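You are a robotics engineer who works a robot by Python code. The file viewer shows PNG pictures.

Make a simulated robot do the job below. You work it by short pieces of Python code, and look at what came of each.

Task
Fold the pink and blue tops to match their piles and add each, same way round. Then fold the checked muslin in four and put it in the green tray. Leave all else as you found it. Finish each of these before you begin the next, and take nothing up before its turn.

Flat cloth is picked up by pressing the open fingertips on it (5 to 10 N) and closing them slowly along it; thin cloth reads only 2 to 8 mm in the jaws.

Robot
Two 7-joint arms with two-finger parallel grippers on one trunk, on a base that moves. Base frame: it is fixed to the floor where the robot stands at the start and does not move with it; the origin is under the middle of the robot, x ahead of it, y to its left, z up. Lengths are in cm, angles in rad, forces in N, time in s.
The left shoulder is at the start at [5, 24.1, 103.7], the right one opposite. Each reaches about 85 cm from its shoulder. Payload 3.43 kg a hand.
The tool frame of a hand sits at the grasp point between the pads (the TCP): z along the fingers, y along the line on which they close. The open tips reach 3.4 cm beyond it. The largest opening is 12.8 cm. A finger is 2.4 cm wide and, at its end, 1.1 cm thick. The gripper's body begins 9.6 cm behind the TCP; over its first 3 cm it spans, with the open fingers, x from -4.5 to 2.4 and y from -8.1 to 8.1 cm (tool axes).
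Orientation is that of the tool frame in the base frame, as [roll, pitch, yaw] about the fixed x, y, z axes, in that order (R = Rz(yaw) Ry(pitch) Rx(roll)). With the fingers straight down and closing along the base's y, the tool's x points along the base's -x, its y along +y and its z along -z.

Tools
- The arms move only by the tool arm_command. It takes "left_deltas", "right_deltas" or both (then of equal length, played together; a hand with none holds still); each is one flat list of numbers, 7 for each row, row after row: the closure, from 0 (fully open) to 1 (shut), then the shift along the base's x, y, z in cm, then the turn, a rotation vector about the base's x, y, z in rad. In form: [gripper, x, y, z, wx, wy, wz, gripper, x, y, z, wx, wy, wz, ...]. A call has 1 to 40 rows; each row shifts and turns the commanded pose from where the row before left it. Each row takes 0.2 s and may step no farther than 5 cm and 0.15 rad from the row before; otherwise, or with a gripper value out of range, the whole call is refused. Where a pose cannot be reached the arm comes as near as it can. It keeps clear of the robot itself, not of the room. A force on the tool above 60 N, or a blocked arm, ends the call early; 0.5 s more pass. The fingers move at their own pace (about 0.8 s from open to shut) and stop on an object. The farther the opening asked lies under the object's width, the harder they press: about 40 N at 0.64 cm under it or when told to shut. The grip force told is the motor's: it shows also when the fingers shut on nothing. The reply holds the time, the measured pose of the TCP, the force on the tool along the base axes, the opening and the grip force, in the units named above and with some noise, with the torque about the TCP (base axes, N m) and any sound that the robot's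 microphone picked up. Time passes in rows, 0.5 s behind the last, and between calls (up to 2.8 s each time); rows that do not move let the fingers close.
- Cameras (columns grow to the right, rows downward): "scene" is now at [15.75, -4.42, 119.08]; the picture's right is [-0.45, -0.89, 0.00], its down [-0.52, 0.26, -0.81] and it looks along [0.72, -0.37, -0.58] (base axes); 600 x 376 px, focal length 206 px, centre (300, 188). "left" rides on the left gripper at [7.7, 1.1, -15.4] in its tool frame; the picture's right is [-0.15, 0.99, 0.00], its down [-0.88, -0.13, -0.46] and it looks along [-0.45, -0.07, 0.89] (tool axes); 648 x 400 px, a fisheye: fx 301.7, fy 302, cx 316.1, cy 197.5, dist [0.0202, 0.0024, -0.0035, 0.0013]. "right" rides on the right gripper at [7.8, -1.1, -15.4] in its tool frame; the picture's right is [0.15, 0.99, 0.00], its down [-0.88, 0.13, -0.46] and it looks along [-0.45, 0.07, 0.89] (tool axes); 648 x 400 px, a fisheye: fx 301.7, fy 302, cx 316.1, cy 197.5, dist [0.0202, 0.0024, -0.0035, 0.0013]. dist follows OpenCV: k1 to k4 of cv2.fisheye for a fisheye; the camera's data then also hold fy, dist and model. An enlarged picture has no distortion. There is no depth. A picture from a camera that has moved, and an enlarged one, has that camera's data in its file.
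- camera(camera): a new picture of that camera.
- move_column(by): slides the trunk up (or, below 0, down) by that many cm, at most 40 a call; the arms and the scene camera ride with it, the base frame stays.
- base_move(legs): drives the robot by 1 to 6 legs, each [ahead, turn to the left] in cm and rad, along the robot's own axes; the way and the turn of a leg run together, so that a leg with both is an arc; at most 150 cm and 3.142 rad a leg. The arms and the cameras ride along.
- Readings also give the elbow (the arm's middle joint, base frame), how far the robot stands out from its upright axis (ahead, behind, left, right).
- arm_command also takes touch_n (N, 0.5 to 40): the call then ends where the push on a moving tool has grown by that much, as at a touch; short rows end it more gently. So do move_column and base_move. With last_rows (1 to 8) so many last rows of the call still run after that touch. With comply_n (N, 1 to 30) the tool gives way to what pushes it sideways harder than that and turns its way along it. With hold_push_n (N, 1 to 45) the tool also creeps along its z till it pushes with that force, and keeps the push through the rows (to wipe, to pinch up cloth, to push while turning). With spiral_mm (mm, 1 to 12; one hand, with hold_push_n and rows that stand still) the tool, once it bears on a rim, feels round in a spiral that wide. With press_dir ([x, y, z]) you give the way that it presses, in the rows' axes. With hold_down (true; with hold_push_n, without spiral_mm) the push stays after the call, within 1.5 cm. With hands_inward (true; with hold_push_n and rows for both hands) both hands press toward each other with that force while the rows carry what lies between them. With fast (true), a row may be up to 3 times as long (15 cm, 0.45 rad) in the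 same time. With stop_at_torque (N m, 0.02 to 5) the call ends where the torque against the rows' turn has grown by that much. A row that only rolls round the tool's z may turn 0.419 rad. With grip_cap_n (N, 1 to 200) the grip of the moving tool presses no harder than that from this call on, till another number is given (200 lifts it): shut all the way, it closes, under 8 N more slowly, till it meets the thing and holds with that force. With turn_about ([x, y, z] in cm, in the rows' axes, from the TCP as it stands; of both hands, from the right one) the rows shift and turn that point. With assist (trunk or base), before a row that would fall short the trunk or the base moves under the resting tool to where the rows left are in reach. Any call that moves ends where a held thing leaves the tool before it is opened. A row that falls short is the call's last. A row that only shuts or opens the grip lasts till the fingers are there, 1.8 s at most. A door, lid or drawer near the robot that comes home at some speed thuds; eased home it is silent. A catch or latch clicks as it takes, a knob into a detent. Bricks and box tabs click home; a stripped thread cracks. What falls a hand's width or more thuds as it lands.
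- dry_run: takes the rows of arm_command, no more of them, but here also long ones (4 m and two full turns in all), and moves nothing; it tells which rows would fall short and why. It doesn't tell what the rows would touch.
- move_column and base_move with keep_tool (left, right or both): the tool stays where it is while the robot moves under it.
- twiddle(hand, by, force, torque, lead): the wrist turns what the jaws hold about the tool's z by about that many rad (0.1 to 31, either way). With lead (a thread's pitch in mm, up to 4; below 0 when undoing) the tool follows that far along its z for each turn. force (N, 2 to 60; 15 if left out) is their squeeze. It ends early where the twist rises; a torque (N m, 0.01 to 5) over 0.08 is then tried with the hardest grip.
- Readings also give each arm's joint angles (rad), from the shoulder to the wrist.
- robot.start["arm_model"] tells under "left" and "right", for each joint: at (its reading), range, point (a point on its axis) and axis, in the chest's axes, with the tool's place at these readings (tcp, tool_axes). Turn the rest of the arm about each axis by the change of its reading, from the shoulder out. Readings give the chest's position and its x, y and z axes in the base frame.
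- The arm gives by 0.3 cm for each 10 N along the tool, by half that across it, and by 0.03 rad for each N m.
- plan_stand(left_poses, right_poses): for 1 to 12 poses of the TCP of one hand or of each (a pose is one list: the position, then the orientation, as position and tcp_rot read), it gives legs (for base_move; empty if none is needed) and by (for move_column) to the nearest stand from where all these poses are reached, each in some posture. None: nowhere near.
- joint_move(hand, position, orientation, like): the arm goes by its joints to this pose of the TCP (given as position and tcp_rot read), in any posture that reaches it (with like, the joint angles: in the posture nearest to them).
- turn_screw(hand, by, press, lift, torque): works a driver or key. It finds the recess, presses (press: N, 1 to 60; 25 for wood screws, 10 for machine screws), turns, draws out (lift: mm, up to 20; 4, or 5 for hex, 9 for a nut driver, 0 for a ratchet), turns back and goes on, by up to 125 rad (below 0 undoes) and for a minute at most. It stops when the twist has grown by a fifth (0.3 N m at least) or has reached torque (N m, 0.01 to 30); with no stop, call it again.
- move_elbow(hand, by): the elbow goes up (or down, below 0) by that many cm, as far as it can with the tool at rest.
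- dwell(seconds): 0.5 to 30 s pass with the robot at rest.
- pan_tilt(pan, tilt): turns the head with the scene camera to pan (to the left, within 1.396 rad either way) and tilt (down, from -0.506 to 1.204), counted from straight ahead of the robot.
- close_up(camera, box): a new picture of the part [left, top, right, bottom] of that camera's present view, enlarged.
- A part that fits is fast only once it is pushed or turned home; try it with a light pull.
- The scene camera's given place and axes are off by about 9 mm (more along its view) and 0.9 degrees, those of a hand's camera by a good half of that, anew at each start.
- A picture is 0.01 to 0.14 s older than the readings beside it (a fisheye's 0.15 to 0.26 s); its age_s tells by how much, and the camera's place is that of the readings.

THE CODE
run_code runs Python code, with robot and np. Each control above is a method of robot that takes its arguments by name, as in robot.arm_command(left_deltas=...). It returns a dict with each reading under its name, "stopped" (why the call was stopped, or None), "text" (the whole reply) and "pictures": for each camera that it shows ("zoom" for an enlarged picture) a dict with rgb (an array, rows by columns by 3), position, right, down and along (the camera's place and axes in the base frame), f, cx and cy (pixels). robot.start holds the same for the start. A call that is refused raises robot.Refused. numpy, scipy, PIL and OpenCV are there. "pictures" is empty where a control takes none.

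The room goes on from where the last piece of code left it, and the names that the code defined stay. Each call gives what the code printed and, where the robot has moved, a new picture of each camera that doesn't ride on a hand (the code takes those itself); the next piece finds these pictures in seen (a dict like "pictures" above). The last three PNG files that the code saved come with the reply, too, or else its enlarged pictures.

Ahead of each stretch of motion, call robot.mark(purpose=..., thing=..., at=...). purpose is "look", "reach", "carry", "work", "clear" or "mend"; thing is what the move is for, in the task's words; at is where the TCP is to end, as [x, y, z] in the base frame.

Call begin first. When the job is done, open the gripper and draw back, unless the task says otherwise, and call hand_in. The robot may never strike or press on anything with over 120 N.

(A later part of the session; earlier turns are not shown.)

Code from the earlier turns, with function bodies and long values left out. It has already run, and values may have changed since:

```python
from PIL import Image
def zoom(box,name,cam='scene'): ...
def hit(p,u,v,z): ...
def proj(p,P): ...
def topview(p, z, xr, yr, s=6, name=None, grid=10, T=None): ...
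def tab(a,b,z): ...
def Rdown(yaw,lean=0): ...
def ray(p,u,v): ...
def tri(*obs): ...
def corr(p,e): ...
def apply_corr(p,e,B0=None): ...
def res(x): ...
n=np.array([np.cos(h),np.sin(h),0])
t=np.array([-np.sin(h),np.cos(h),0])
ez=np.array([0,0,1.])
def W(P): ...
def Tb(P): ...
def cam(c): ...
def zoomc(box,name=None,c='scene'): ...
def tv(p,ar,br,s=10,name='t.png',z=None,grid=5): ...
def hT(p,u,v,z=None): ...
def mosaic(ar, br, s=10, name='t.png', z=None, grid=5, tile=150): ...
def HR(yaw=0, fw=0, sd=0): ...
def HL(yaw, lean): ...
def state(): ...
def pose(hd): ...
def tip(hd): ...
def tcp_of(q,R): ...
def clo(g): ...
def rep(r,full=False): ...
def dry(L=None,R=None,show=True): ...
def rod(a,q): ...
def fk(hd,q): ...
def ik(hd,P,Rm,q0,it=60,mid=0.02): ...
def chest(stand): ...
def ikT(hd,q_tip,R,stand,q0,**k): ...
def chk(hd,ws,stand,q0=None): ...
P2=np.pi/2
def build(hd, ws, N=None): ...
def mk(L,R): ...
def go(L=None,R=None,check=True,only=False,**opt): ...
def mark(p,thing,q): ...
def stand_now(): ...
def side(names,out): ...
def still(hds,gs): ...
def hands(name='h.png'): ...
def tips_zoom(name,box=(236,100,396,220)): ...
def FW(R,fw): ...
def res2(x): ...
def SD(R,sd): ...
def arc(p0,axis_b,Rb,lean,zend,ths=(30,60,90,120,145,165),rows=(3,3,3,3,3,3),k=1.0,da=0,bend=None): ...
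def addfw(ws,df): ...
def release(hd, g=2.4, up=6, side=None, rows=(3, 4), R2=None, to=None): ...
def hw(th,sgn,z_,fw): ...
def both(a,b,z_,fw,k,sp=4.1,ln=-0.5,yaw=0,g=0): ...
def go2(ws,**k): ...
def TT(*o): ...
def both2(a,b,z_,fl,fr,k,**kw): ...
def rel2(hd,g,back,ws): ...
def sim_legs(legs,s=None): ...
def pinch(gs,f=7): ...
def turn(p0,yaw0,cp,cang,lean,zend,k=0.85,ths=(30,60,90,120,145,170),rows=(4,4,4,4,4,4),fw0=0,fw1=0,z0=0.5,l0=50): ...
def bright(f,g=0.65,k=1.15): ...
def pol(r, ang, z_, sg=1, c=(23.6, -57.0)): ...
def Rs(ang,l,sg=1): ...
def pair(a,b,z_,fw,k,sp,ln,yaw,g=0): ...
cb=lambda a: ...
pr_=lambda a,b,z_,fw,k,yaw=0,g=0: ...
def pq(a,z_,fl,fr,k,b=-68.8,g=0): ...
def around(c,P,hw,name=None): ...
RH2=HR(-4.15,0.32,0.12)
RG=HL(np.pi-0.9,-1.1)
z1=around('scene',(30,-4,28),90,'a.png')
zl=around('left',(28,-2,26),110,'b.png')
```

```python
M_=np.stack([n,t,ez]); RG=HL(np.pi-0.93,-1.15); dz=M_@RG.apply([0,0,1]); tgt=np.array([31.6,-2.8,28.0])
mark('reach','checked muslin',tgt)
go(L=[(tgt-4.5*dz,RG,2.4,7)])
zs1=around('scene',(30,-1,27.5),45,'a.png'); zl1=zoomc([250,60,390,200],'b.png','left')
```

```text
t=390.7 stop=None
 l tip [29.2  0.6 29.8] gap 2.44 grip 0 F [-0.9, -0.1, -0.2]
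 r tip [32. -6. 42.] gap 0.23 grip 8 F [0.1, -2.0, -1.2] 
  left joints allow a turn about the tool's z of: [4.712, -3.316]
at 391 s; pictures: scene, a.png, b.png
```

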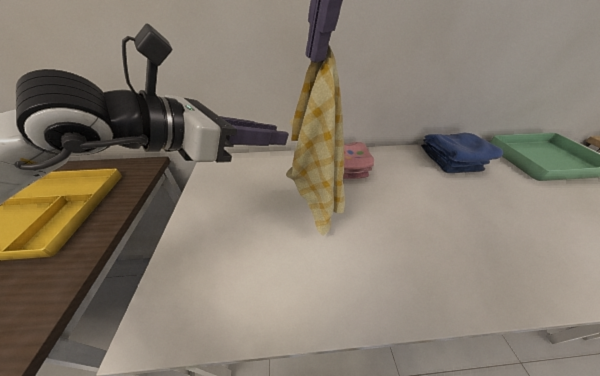

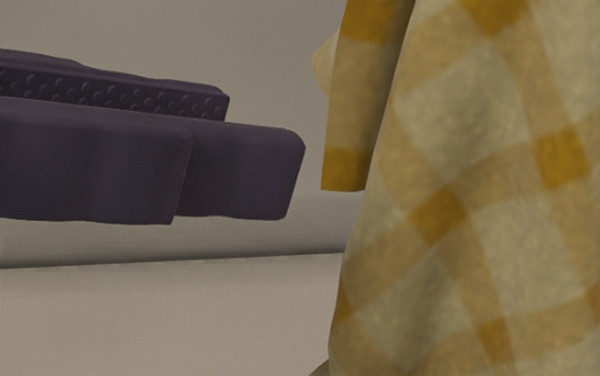

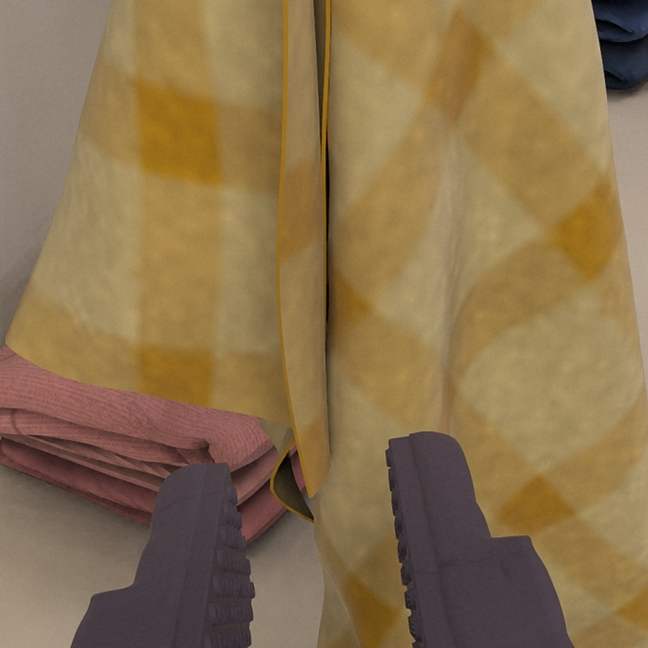

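```python
cq,e=TT((zs1,322,190),(zl1,312,497)); print(cq,e)
tgt=cq+1.7*dz+np.array([0,0,1.25]); print(tgt)
go(L=[(tgt,RG,2.0,6)])
zs1=around('scene',(30,-1,27.5),45,'a.png'); zl1=zoomc([250,60,390,200],'b.png','left')
```

```text
[31.3 -1.8 26.9] [0.17, 0.17]
[32.228 -3.044 27.456]
t=392.7 stop=None
 l tip [32.2 -3.1 27.4] gap 2.15 grip 0 F [-1.4, 0.2, 0.1]
 r tip [32.  -6.  41.9] gap 0.23 grip 8 F [0.0, -2.0, -1.3] 
  left joints allow a turn about the tool's z of: [4.712, -3.316]
at 394 s; pictures: scene, a.png, b.png
```

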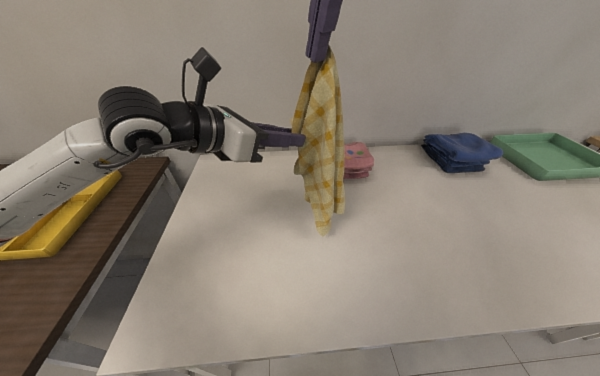

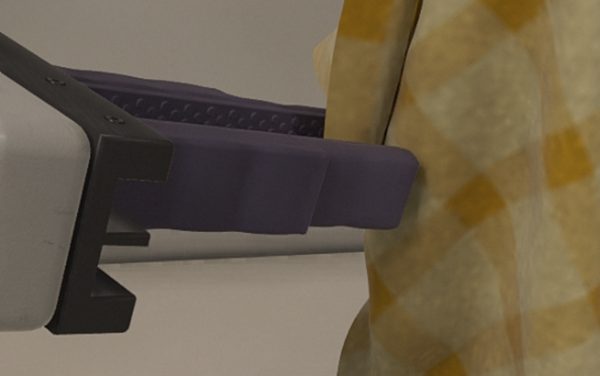

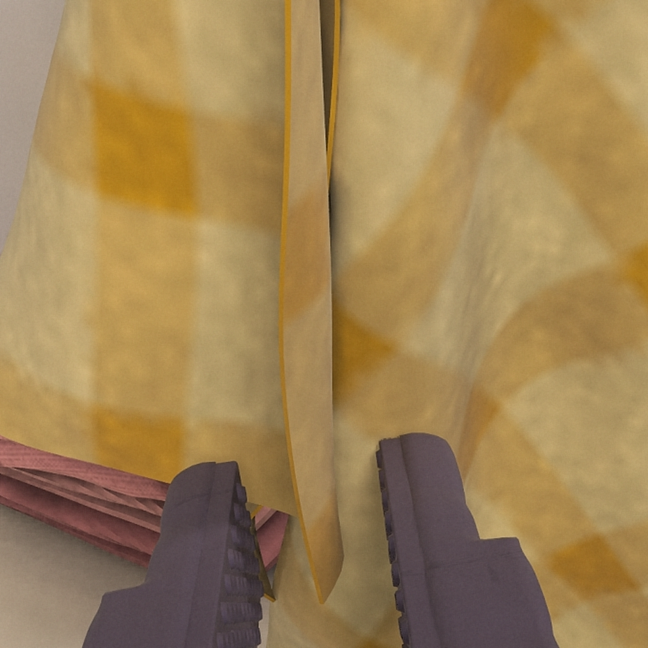

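```python
mark('work','checked muslin',(27,5,37))
p=tip('left')
go(L=[(p,RG,0,4),(p-2.5*dz,RG,0,3),((27.5,5,37),HL(2.1,-0.9),0,7)])
zs1=around('scene',(30,-1,30),100,'a.png'); zl1=zoomc([220,20,420,220],'b.png','left')
```

```text
t=396.8 stop=None
 l tip [27.4  5.  37. ] gap 0.17 grip 40 F [0.5, -2.9, -0.3]
 r tip [31.9 -6.  42. ] gap 0.23 grip 8 F [-0.7, -0.3, -1.2] 
  left joints allow a turn about the tool's z of: [2.967, -2.793]
at 399 s; pictures: scene, a.png, b.png
```

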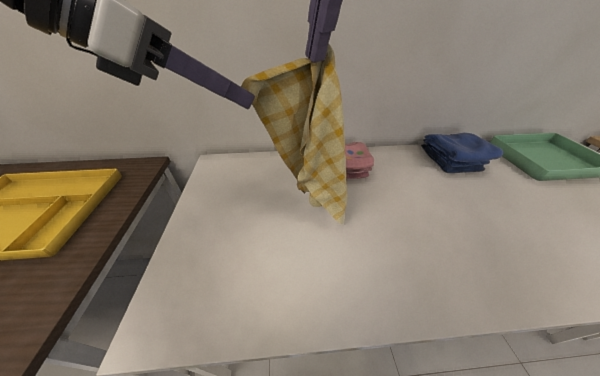

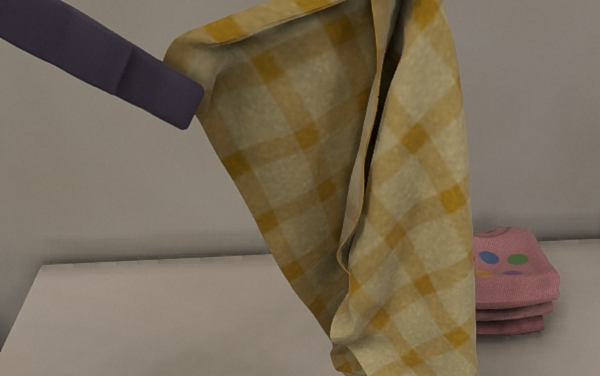

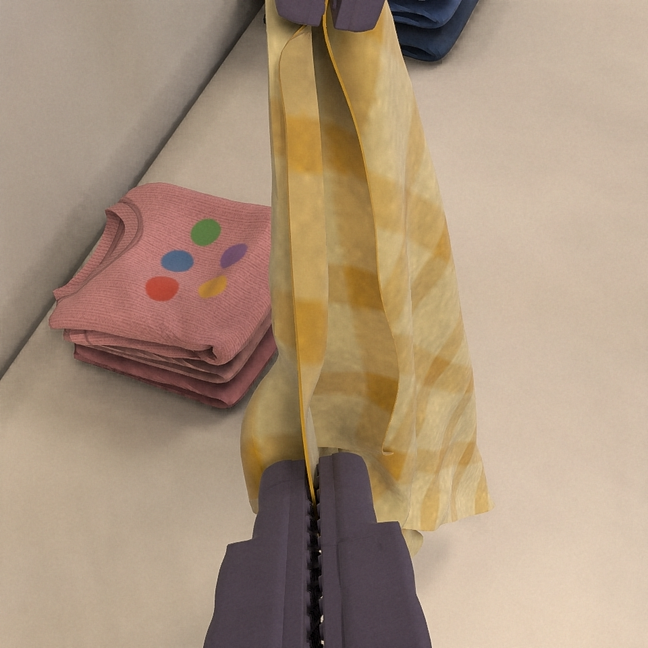

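```python
mark('work','checked muslin',(27,2,52))
RLh=FW(HL(P2+0.15,-0.45),0.45); RGr=HL(-np.pi+0.9,-1.1)
pR=tip('right'); QR=pose('right')[1]
go(L=[(tip('left')+[0.3,-0.5,0.3],pose('left')[1],0,3),((27.5,4,44),FW(HL(1.9,-0.6),0.25),0,6),((27,2,52),RLh,0,7),((27,2,52),RLh,0,9)],
   R=[(pR,QR,3,3),((31,-15,44),HR(-3.7,0.35,0.25),3,6),((27,-21,32),HR(-3.0,0.45,0.5),3,7),((22,-17,19),RGr,3,9)])
cl,cr=hands('c.png'); z1=around('scene',(27,2,22),110,'a.png'); zr=around('right',(27,2,17),110,'b.png')
```

```text
t=405.6 stop=None
 l tip [27.  2. 52.] gap 0.17 grip 40 F [-1.2, -0.8, 0.6]
 r tip [ 22.1 -17.   19. ] gap 3.04 grip 0 F [-1.7, -3.6, -1.2] 
  left joints allow a turn about the tool's z of: [2.443, -3.316] right joints allow a turn about the tool's z of: [3.491, -2.443]
at 409 s; pictures: scene, c.png, a.png, b.png
```

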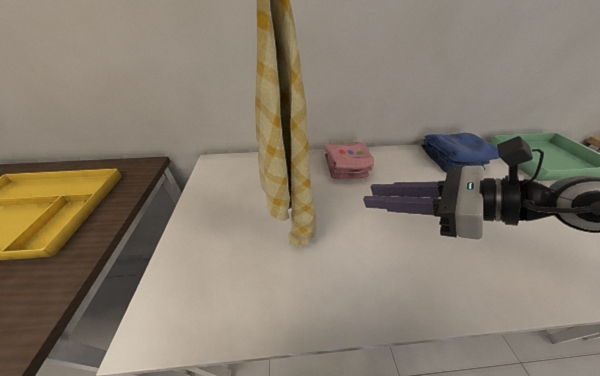

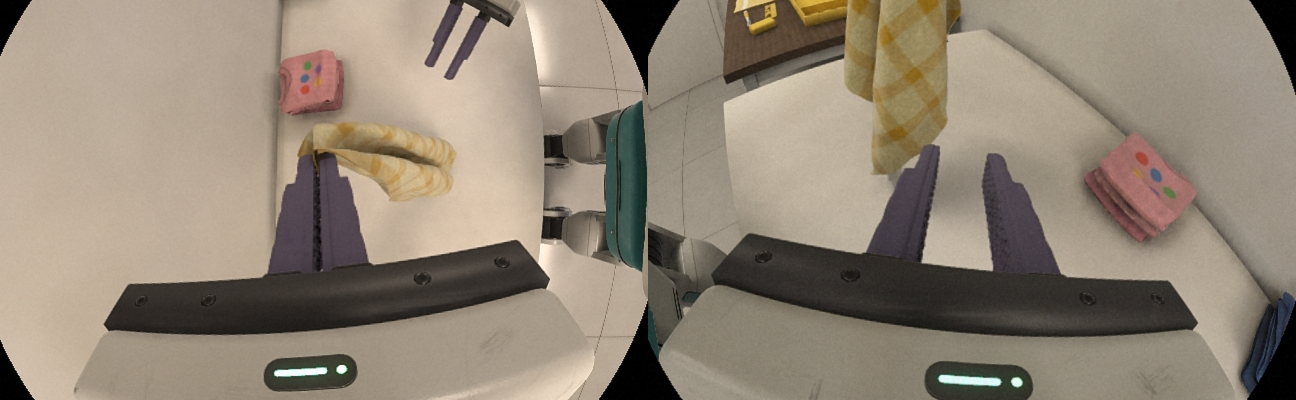

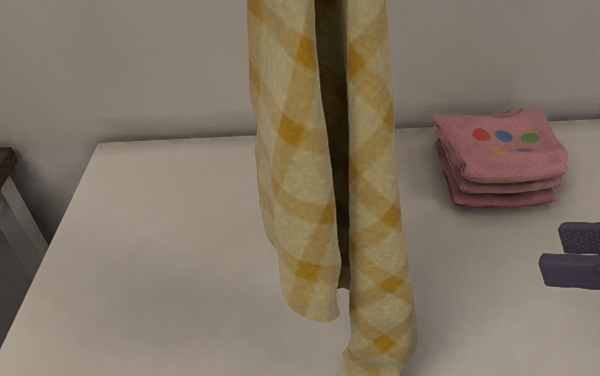

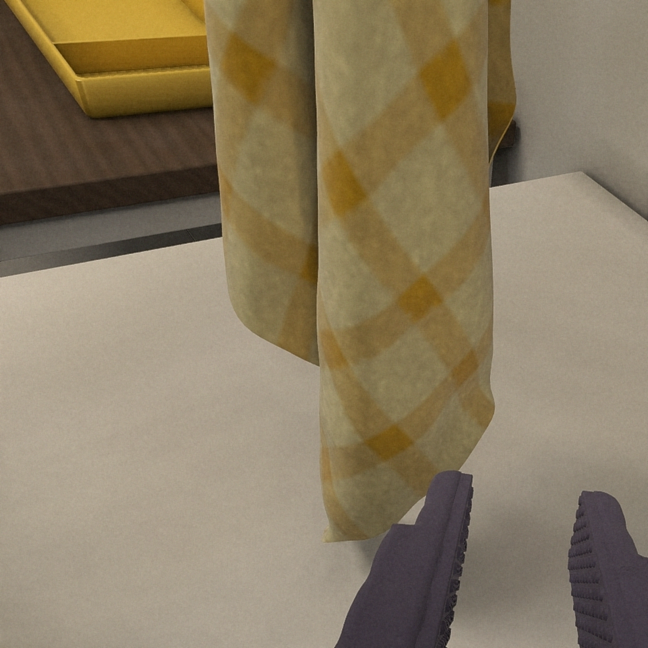

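```python
mark('work','checked muslin',(27,2,54))
RLh2=HR(-0.25,0.5,-0.4)
print((M_@RLh.as_matrix()).round(2).T,(M_@RLh2.as_matrix()).round(2).T)
go(L=[((27,2,54),HR(0.75,0.5,-0.42),0,9),((27,2,54),RLh2,0,9)])
cl,cr=hands('c.png'); z1=around('scene',(27,2,20),110,'a.png'); zr=around('right',(27,2,20),120,'b.png')
```

```text
[[-0.07 -0.89  0.45]
 [-0.89 -0.15 -0.43]
 [ 0.45 -0.43 -0.78]] [[-0.83  0.13 -0.54]
 [ 0.31  0.92 -0.25]
 [ 0.47 -0.37 -0.8 ]]
t=412.9 stop=None
 l tip [26.9  2.  53.9] gap 0.17 grip 40 F [-0.6, -1.2, -0.5]
 r tip [ 22.1 -17.   19. ] gap 3.04 grip 0 F [-1.6, -3.4, -2.2] 
  left joints allow a turn about the tool's z of: [0.524, -5.236]
at 416 s; pictures: scene, c.png, a.png, b.png
```

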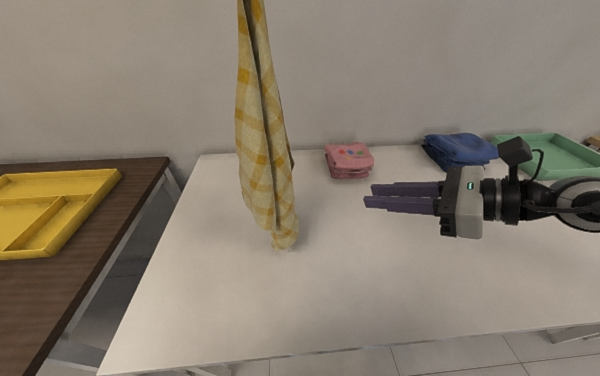

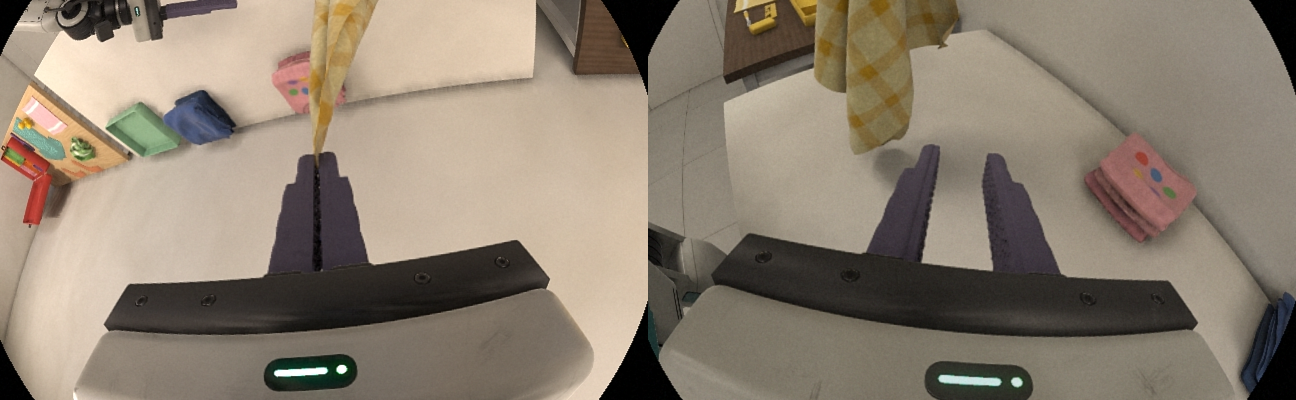

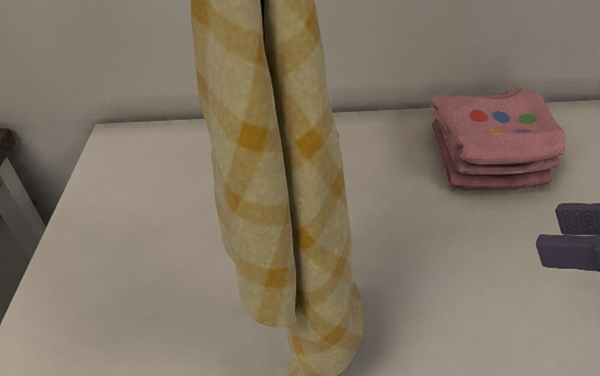

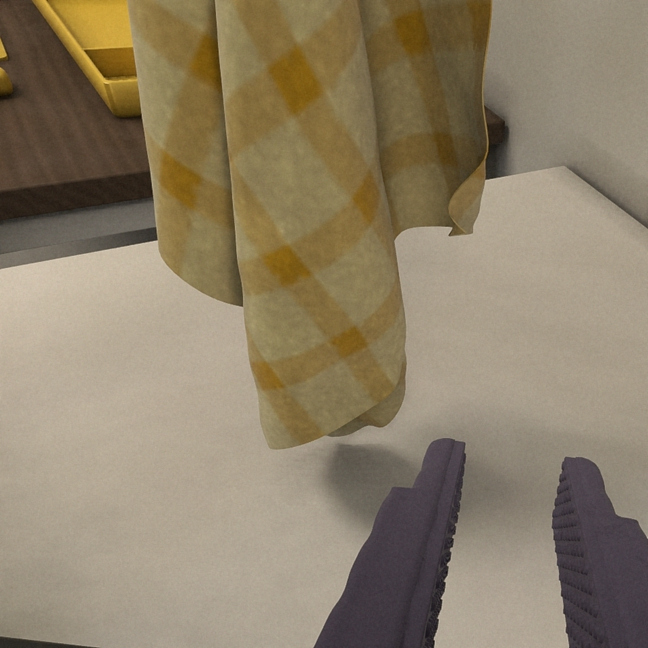

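```python
zs1=zoomc([250,130,330,180],'a.png'); zr1=zoomc([235,0,335,100],'b.png','right'); cl=cam('left'); zl1=zoomc([250,0,410,160],'c.png','left')
```

```text
at 416 s; pictures: a.png, b.png, c.png
```

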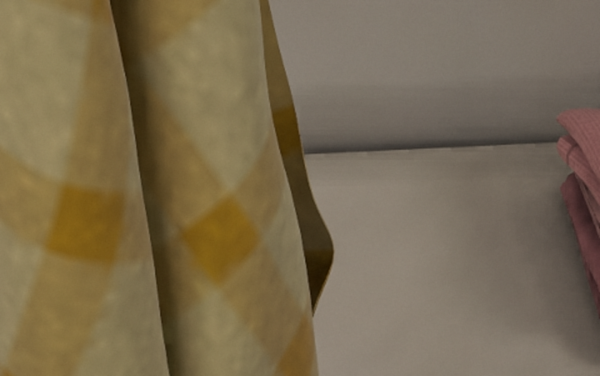

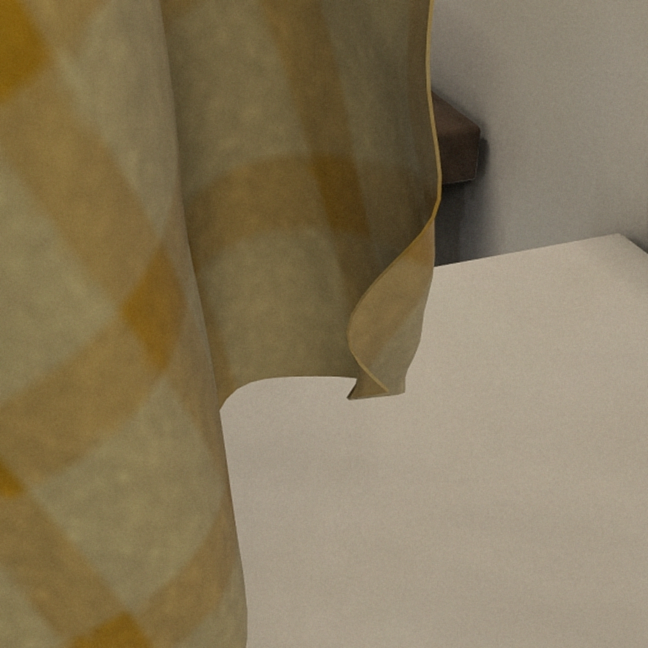

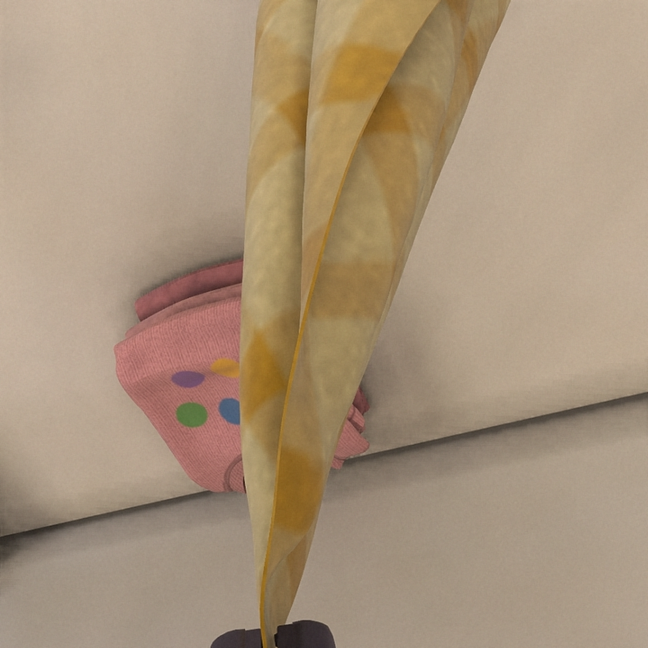

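```python
print(TT((zs1,333,250),(zr1,350,330)),TT((zs1,314,312),(zr1,388,393)),TT((zs1,314,312),(zr1,348,398)),TT((zs1,305,170),(zr1,437,212)),TT((zs1,275,20),(zr1,432,10)))
o,d_=ray(zr1,390,393); print(Tb(o),M_@d_)
```

```text
(array([29.5, -2.2, 20.9]), [1.02, 1.02]) (array([30.6, -1.6, 18.5]), [0.39, 0.39]) (array([29.8, -1.6, 18.8]), [0.67, 0.67]) (array([31.8, -1.5, 22.4]), [0.93, 0.93]) (array([32.2, -0.8, 26.2]), [1.77, 1.77])
[ 13.09  -26.949 114.397] [ 0.5    0.73  -0.466]
at 416 s; pictures: none, as the robot has not moved
```

```python
RGr=HL(-np.pi+1.45,-1.25); dzr=M_@RGr.apply([0,0,1])
mark('reach','checked muslin',(31,-1,19))
go(R=[((28,-13,20),HL(-1.95,-1.2),3,4),((31,-8,20.5),RGr,3,5)])
zr2=around('right',(31,-1,19.5),70,'b.png'); zs1=zoomc([250,130,350,193],'a.png')
```

```text
t=418.3 stop=None
 l tip [26.9  2.  53.9] gap 0.17 grip 40 F [-1.2, -0.9, -0.5]
 r tip [30.9 -8.  20.6] gap 3.04 grip 0 F [-2.9, -3.6, -1.8] 
  right joints allow a turn about the tool's z of: [5.061, -1.92]
at 418 s; pictures: scene, b.png, a.png
```

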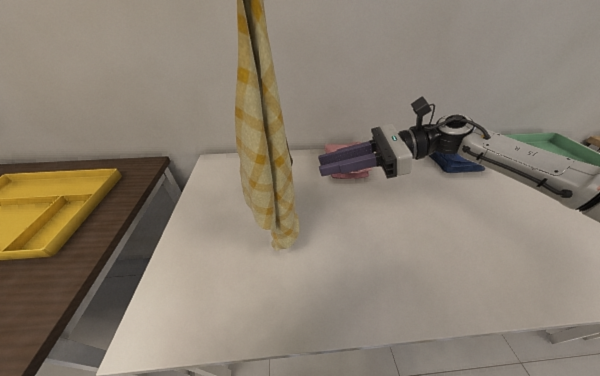

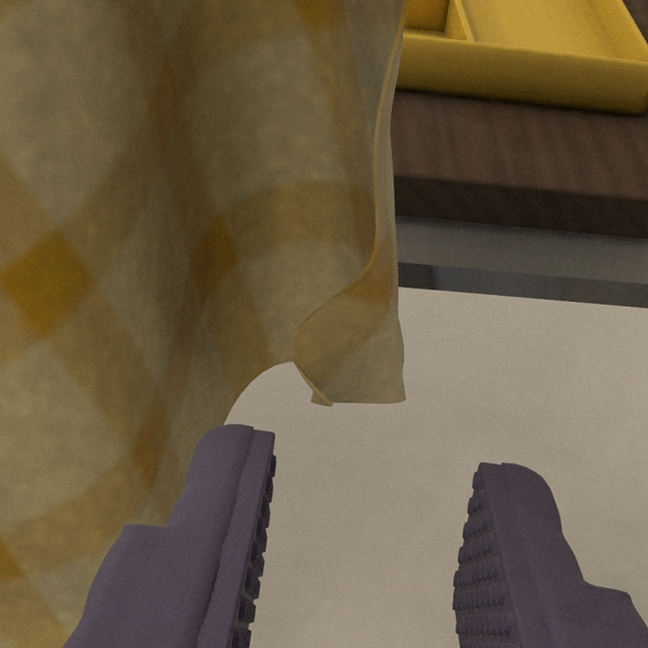

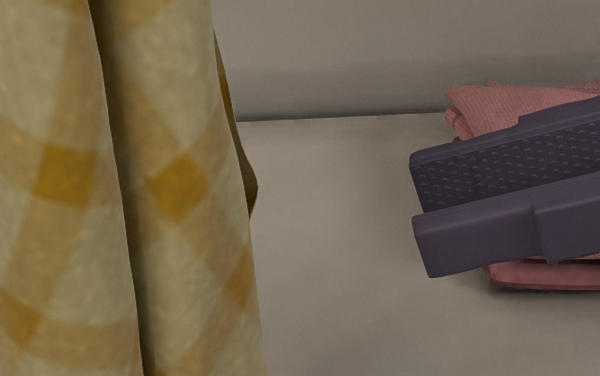

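```python
print('tip',TT((zr1,388,393),(zr2,332,405)),'curl',TT((zr1,405,392),(zr2,404,401)),'bulge',TT((zr1,350,330),(zr2,293,355)),'inner',TT((zr1,348,398),(zr2,311,401)),'knee',TT((zr1,436,212),(zr2,372,265)))
print(TT((zs1,258,188),(zr2,300,335)),TT((zs1,258,188),(zr2,380,250)))
```

```text
tip (array([31.3, -0.2, 17.5]), [0.12, 0.12]) curl (array([33.3,  2.1, 16. ]), [0.2, 0.2]) bulge (array([30.3, -0.2, 18.8]), [0.04, 0.04]) inner (array([30.9,  0.8, 16.8]), [0.08, 0.08]) knee (array([31.6, -1.1, 21.4]), [0.06, 0.06])
(array([30.6, -2.2, 21.2]), [0.65, 0.65]) (array([31.4, -1.8, 21.8]), [0.43, 0.43])
at 418 s; pictures: none, as the robot has not moved
```

```python
RGr=HL(-np.pi+1.55,-1.3)
go(R=[((31.5,-3.5,19.6),RGr,2.8,4),((31.55,1.5,18.0),RGr,2.8,5)])
zr2=zoomc([246,80,386,220],'b.png','right'); zs1=zoomc([250,130,350,193],'a.png')
```

```text
t=420.6 stop=None
 l tip [26.9  2.  53.9] gap 0.17 grip 40 F [-0.8, -0.6, -0.4]
 r tip [31.6  1.5 18. ] gap 2.74 grip 0 F [-3.5, -3.3, -1.2] 
  right joints allow a turn about the tool's z of: [5.236, -1.745]
at 421 s; pictures: scene, b.png, a.png
```

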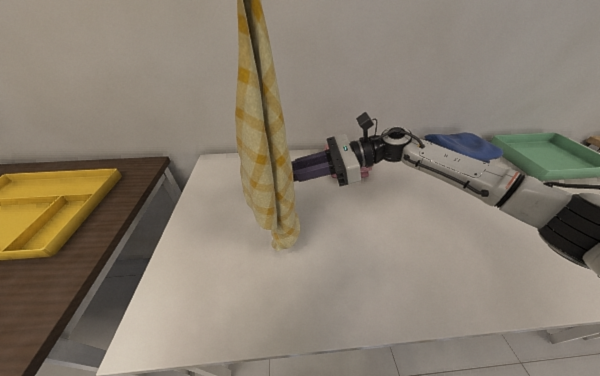

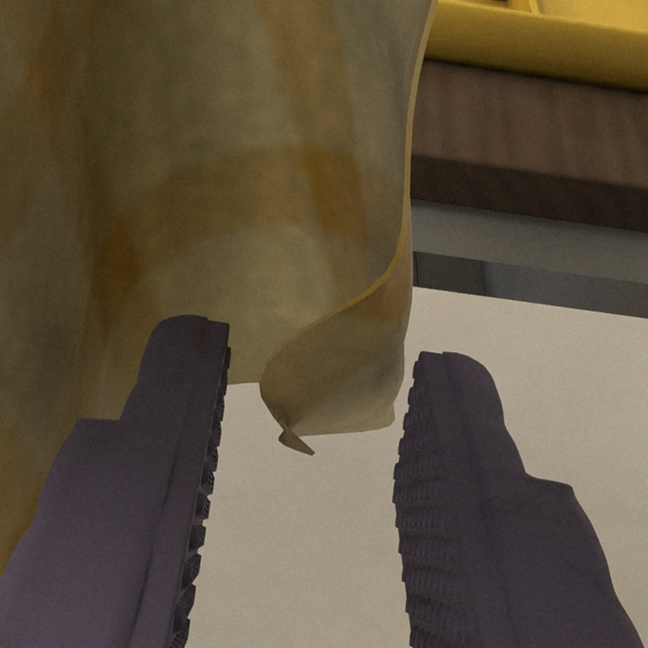

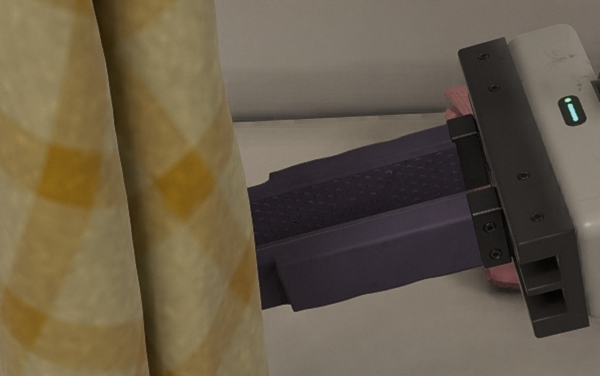

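```python
mark('work','checked muslin',(27,-15,41))
pR=tip('right'); pL=tip('left')
RL=FW(HL(P2,-0.25),0.35); RR=FW(HL(-P2,-0.25),0.35)
go(L=[(pL,RLh2,0,4),((27,6,50),HR(0.5,0.47,-0.38),0,7),((27,13,45),HR(1.1,0.42,-0.3),0,6),((27,18,41),RL,0,6)],
   R=[(pR,RGr,0,4),((32,-5,22),HL(-1.58,-1.05),0,7),((30,-12,31),FW(HL(-P2,-0.65),0.2),0,6),((27,-15,41),RR,0,6)])
cl,cr=hands('c.png'); z1=zoomc([150,20,450,260],'a.png')
```

```text
t=425.7 stop=None
 l tip [27. 18. 41.] gap 0.17 grip 40 F [-0.9, -1.4, 0.3]
 r tip [ 27.  -15.   41.1] gap 0.17 grip 33 F [-0.1, -0.8, -1.8] 
  left joints allow a turn about the tool's z of: [2.269, -3.665] right joints allow a turn about the tool's z of: [3.84, -2.269]
at 428 s; pictures: scene, c.png, a.png
```

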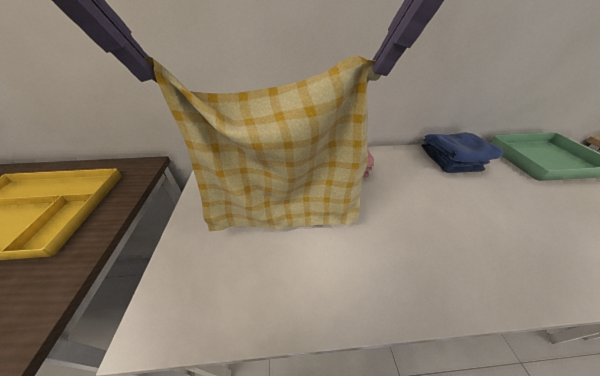

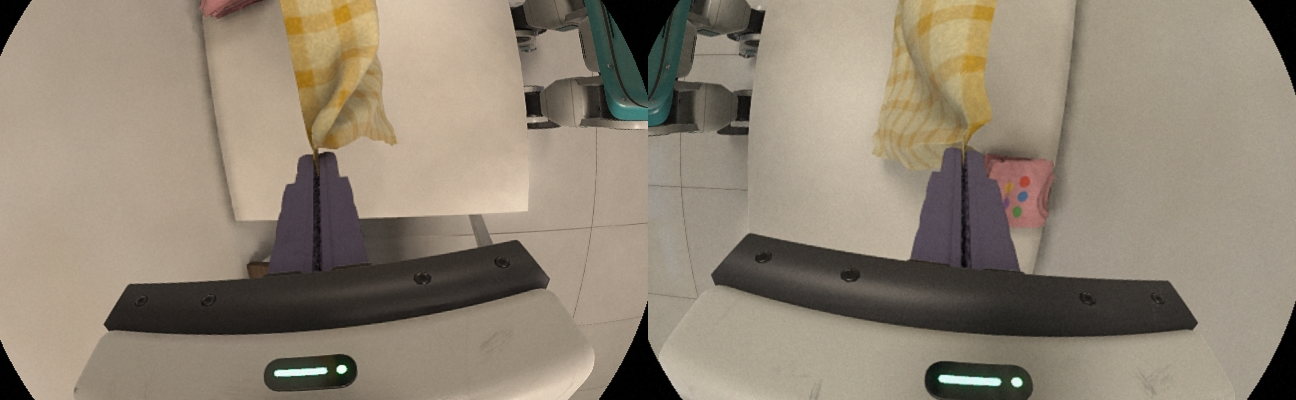

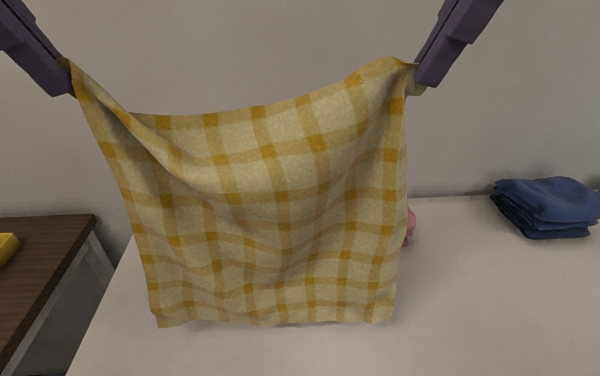

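```python
a=zoomc([135,40,235,140],None); b=zoomc([310,35,410,135],None); Image.fromarray(np.hstack([a['rgb'],b['rgb']])).save('a.png')
tips_zoom('b.png',(230,0,420,190))
ps=cam('scene')
print('BL',TT((ps,209,231),(cl,396,143)),'BR',TT((ps,357,224),(cr,226,155)))
```

```text
BL (array([26. , 20. ,  4.8]), [0.44, 0.44]) BR (array([ 25.1, -18.4,   4.3]), [0.06, 0.06])
at 428 s; pictures: a.png, b.png
```

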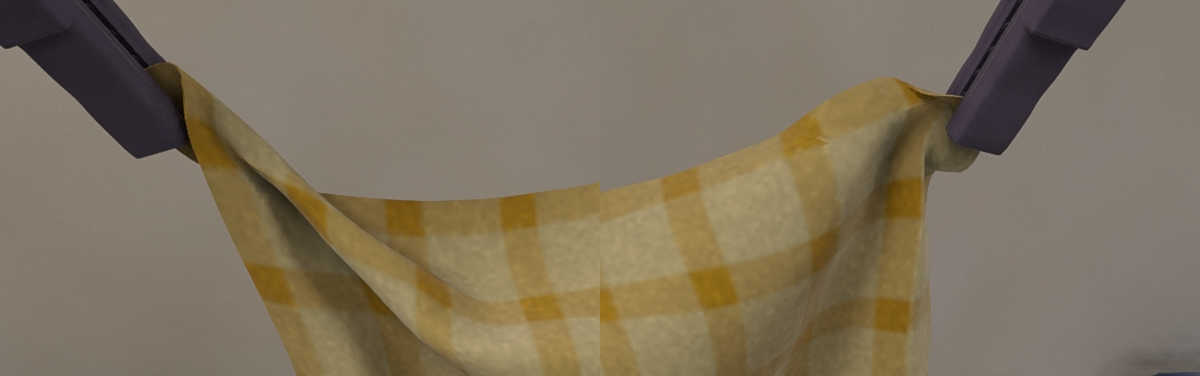

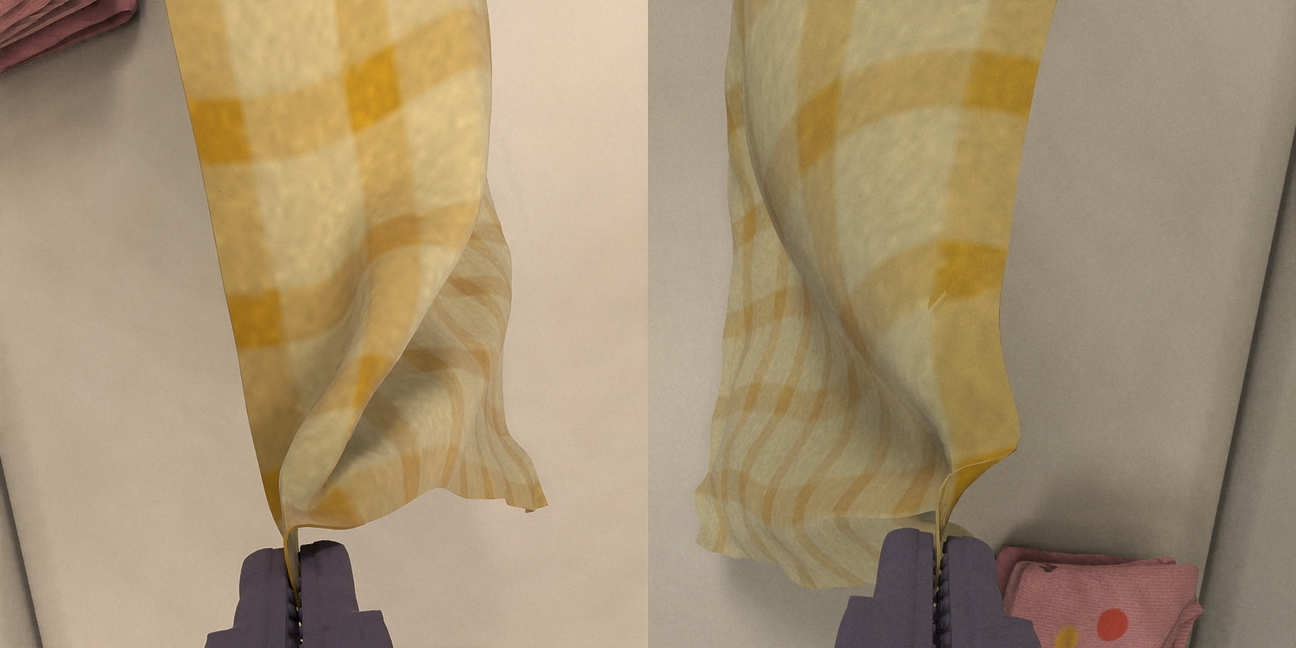

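```python
def sw(ang,c,z_,sp,k,RLx,RRx):
    vv=np.array([-np.sin(ang),np.cos(ang)])
    return [((c[0]+sp*vv[0],c[1]+sp*vv[1],z_),RLx,0,k),((c[0]-sp*vv[0],c[1]-sp*vv[1],z_),RRx,0,k)]
ws=[sw(0.55,(26,-1),41,17.1,7,HR(1.05,0.2,-0.3),HR(-1.05,0.45,0.25)),sw(1.1,(25.3,-4.5),41,17.4,7,HR(0.5,0.0,-0.3),HR(-0.5,0.58,0.2)),sw(P2,(25,-7.5),40.5,17.6,7,HR(0,-0.12,-0.3),HR(0,0.68,0.1))]
def lay(b,z_,k,sl,sr,fl=0,fr=0.6,sp=17.6,ac=25): return [((ac-sp,b,z_),HR(0,fl,sl),0,k),((ac+sp,b,z_),HR(0,fr,sr),0,k)]
go2(ws+[lay(2,30,5,-0.1,0.25,-0.08,0.65),lay(16,19.5,6,0.1,0.45),lay(-1.5,2,8,0.4,0.5,0,0.55)],only=True)
```

```text
Traceback (most recent call last):
  File "code119", line 7, in <module>
    go2(ws+[lay(2,30,5,-0.1,0.25,-0.08,0.65),lay(16,19.5,6,0.1,0.45),lay(-1.5,2,8,0.4,0.5,0,0.55)],only=True)
    ~~~^^^^^^^^^^^^^^^^^^^^^^^^^^^^^^^^^^^^^^^^^^^^^^^^^^^^^^^^^^^^^^^^^^^^^^^^^^^^^^^^^^^^^^^^^^^^^^^^^^^^^^
  File "code52", line 8, in go2
    def go2(ws,**k): return go(L=[w[0] for w in ws],R=[w[1] for w in ws],**k)
                            ~~^^^^^^^^^^^^^^^^^^^^^^^^^^^^^^^^^^^^^^^^^^^^^^^
  File "code16", line 22, in go
    kw,g=mk(L,R)
         ~~^^^^^
  File "code16", line 18, in mk
    if ms>4.95 or mr>0.149: raise ValueError('%s step %.2f %.3f'%(hd,ms,mr))
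                            ^^^^^^^^^^^^^^^^^^^^^^^^^^^^^^^^^^^^^^^^^^^^^^^^
ValueError: left step 5.15 0.079
at 428 s; pictures: none, as the robot has not moved
```

```python
print(tip('left'),tip('right'),stand_now())
zoomc([0,0,600,376],'s0','scene') if False else None
p=cam('scene')
from PIL import Image
Image.fromarray(p['rgb']).resize((1200,752),Image.LANCZOS).save('s0.png')
```

```text
[27.03  18.023 41.021] [ 26.989 -15.049  41.072] (np.float64(-23.493828306515013), np.float64(1.3118809031288108), 0.021999999999999992, np.float64(115.93))
at 428 s; pictures: s0.png
```

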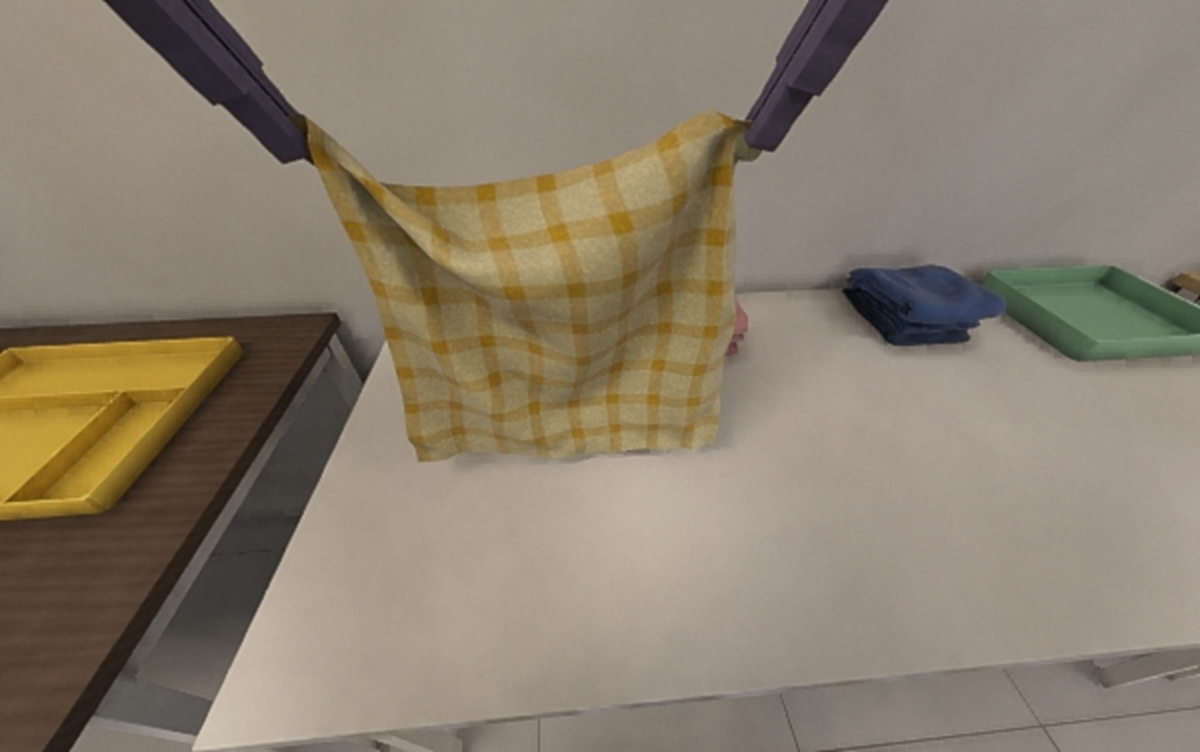

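```python
ws=[sw(0.55,(26,-1),41,17.1,7,HR(1.05,0.2,-0.3),HR(-1.05,0.45,0.25)),sw(1.1,(25.3,-4.5),41,17.4,7,HR(0.5,0.0,-0.3),HR(-0.5,0.58,0.2)),sw(P2,(25,-7.5),40.5,17.6,7,HR(0,-0.12,-0.3),HR(0,0.68,0.1))]
go2(ws,only=True)
```

```text
DRY: every row is in reach
at 428 s; pictures: scene
```

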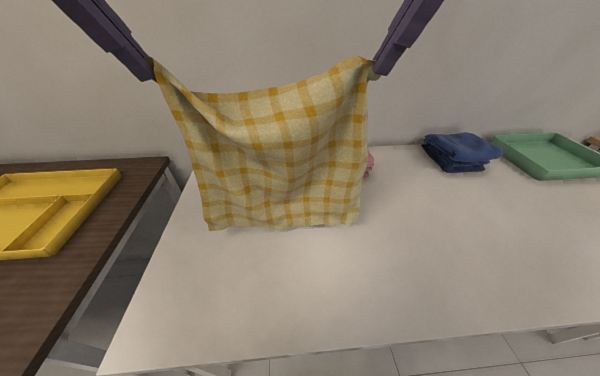

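```python
mark('work','checked muslin',(42.6,-7.5,40.5))
r=go2(ws)
print(tip('left'),tip('right'))
cl,cr=hands('h1')
p=cam('scene'); Image.fromarray(p['rgb']).resize((1200,752),Image.LANCZOS).save('s0.png')
```

```text
t=432.9 stop=None
 l tip [ 7.7 -7.5 40.5] gap 0.17 grip 40 F [7.8, 1.5, -1.6]
 r tip [42.4 -7.4 40.4] gap 0.17 grip 32 F [-7.7, -4.9, -0.5] 
  left joints allow a turn about the tool's z of: [1.571, -5.411] right joints allow a turn about the tool's z of: [5.236, -0.698]
[ 7.703 -7.505 40.514] [42.353 -7.398 40.375]
Traceback (most recent call last):
  File "code122", line 4, in <module>
    cl,cr=hands('h1')
          ~~~~~^^^^^^
  File "code19", line 4, in hands
    cl=cam('left'); cr=cam('right'); Image.fromarray(np.hstack([cl['rgb'],cr['rgb']])).save(name); return cl,cr
                                     ~~~~~~~~~~~~~~~~~~~~~~~~~~~~~~~~~~~~~~~~~~~~~~~~~~~~~~^^^^^^
ValueError: unknown file extension:
at 434 s; pictures: scene
```

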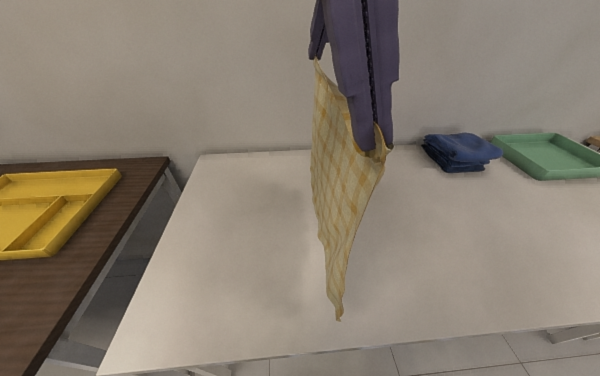

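```python
cl,cr=hands('h1.png')
zoomc([240,20,440,340],'s0.png','scene')
```

```text
at 435 s; pictures: h1.png, s0.png
```

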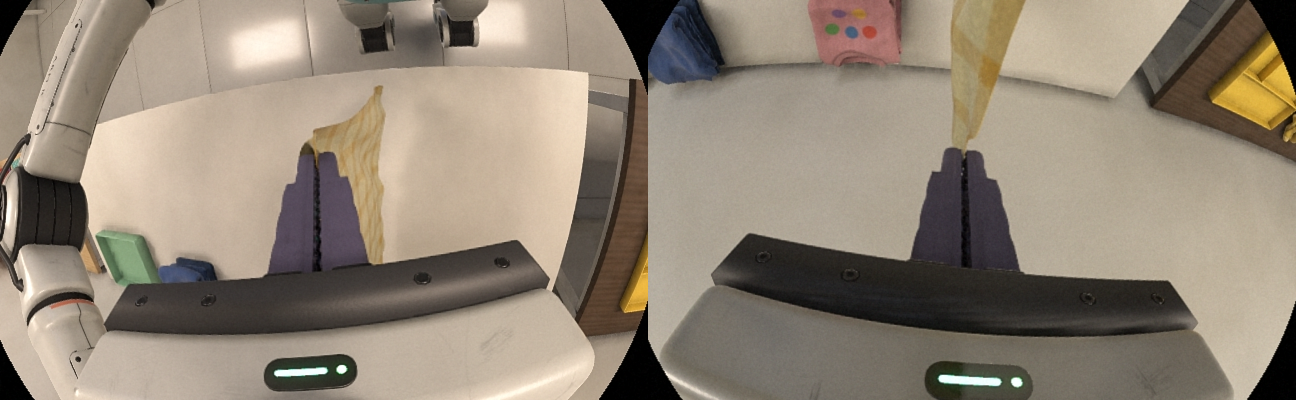

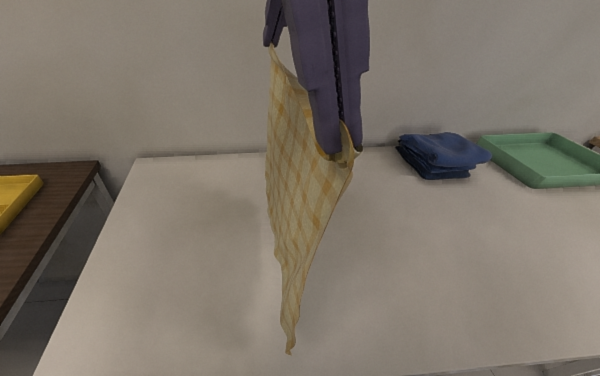

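```python
z1=zoomc([330,105,420,190],'z1.png','scene')
z2=zoomc([270,70,410,200],'z2.png','left')
z3=zoomc([260,90,380,190],'z3.png','right')
ps=cam('scene')
print(TT((ps,339,320),(cl,380,87)))
```

```text
(array([ 2.8, -7.1,  8.1]), [0.76, 0.76])
at 435 s; pictures: z1.png, z2.png, z3.png
```

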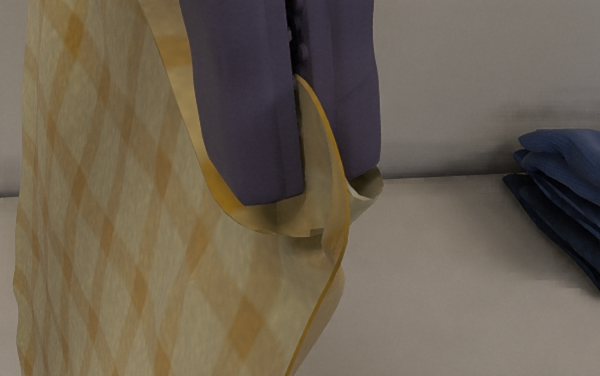

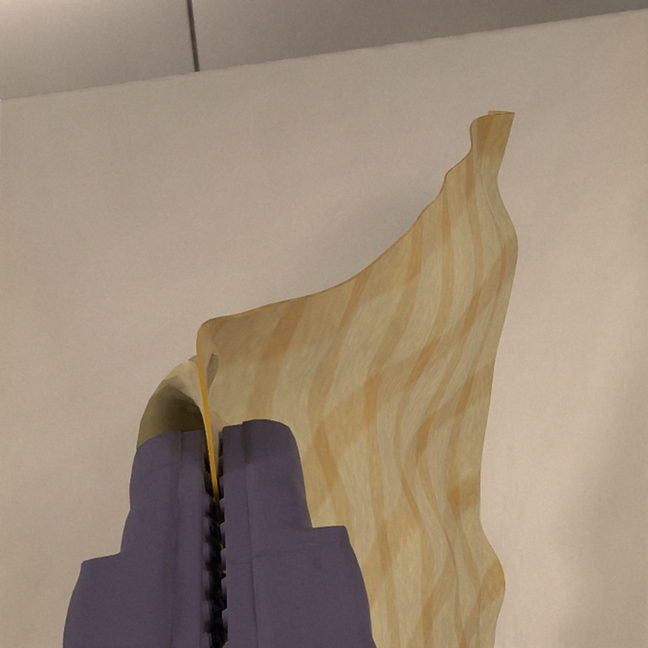

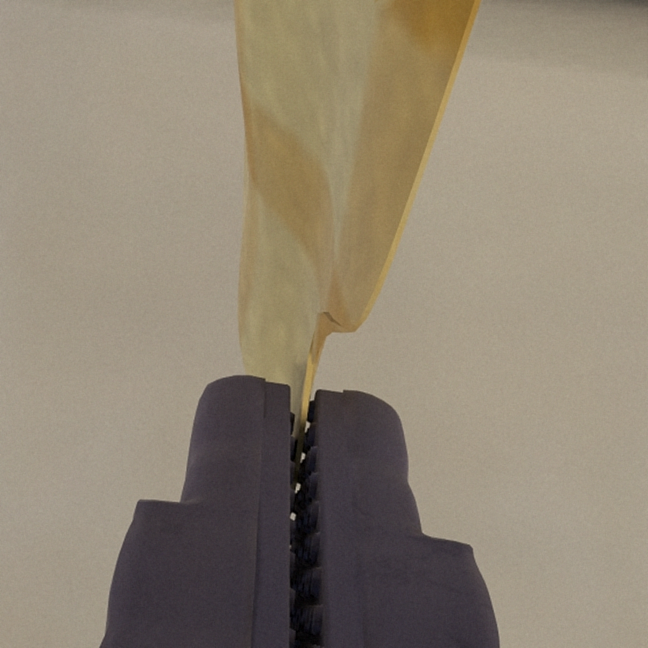

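```python
K=dict(sp=17.1,ac=26)
w1=[lay(-2.5,35.5,4,-0.25,0.15,fl=-0.1,fr=0.65,**K),lay(7,27.3,6,-0.1,0.3,fl=-0.05,fr=0.62,**K),lay(17,19,6,0.1,0.45,**K)]
w2=[lay(11,17,4,0.25,0.45,**K),lay(4,11,4,0.35,0.5,**K),lay(-1,5,4,0.4,0.5,fr=0.55,**K),lay(-1.5,1.8,3,0.4,0.5,fr=0.55,**K)]
go2(w1+w2,only=True)
```

```text
DRY: every row is in reach
at 435 s; pictures: scene
```

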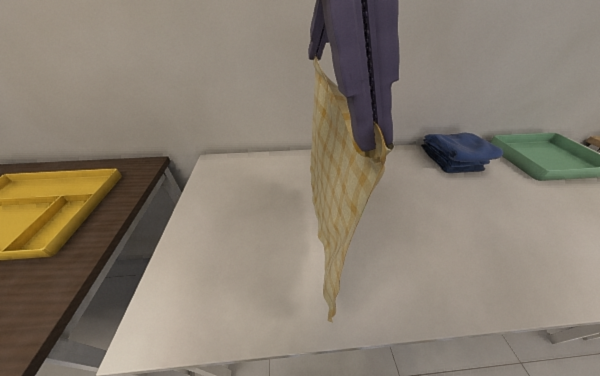

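```python
mark('work','checked muslin',(43.1,17,19))
r=go2(w1)
cl,cr=hands('h1.png')
p=cam('scene'); Image.fromarray(p['rgb']).resize((1200,752),Image.LANCZOS).save('s0.png')
tv(p,(-2,55),(-20,30),14,'tv.png',0.3,5)
```

```text
t=438.2 stop=None
 l tip [ 8.7 16.9 19.1] gap 0.17 grip 40 F [3.7, 0.2, 0.0]
 r tip [43.1 17.  19. ] gap 0.17 grip 32 F [-4.4, -4.8, 0.1] 
  left joints allow a turn about the tool's z of: [1.396, -5.236] right joints allow a turn about the tool's z of: [5.236, -1.047]
at 439 s; pictures: scene, h1.png, s0.png, tv.png
```

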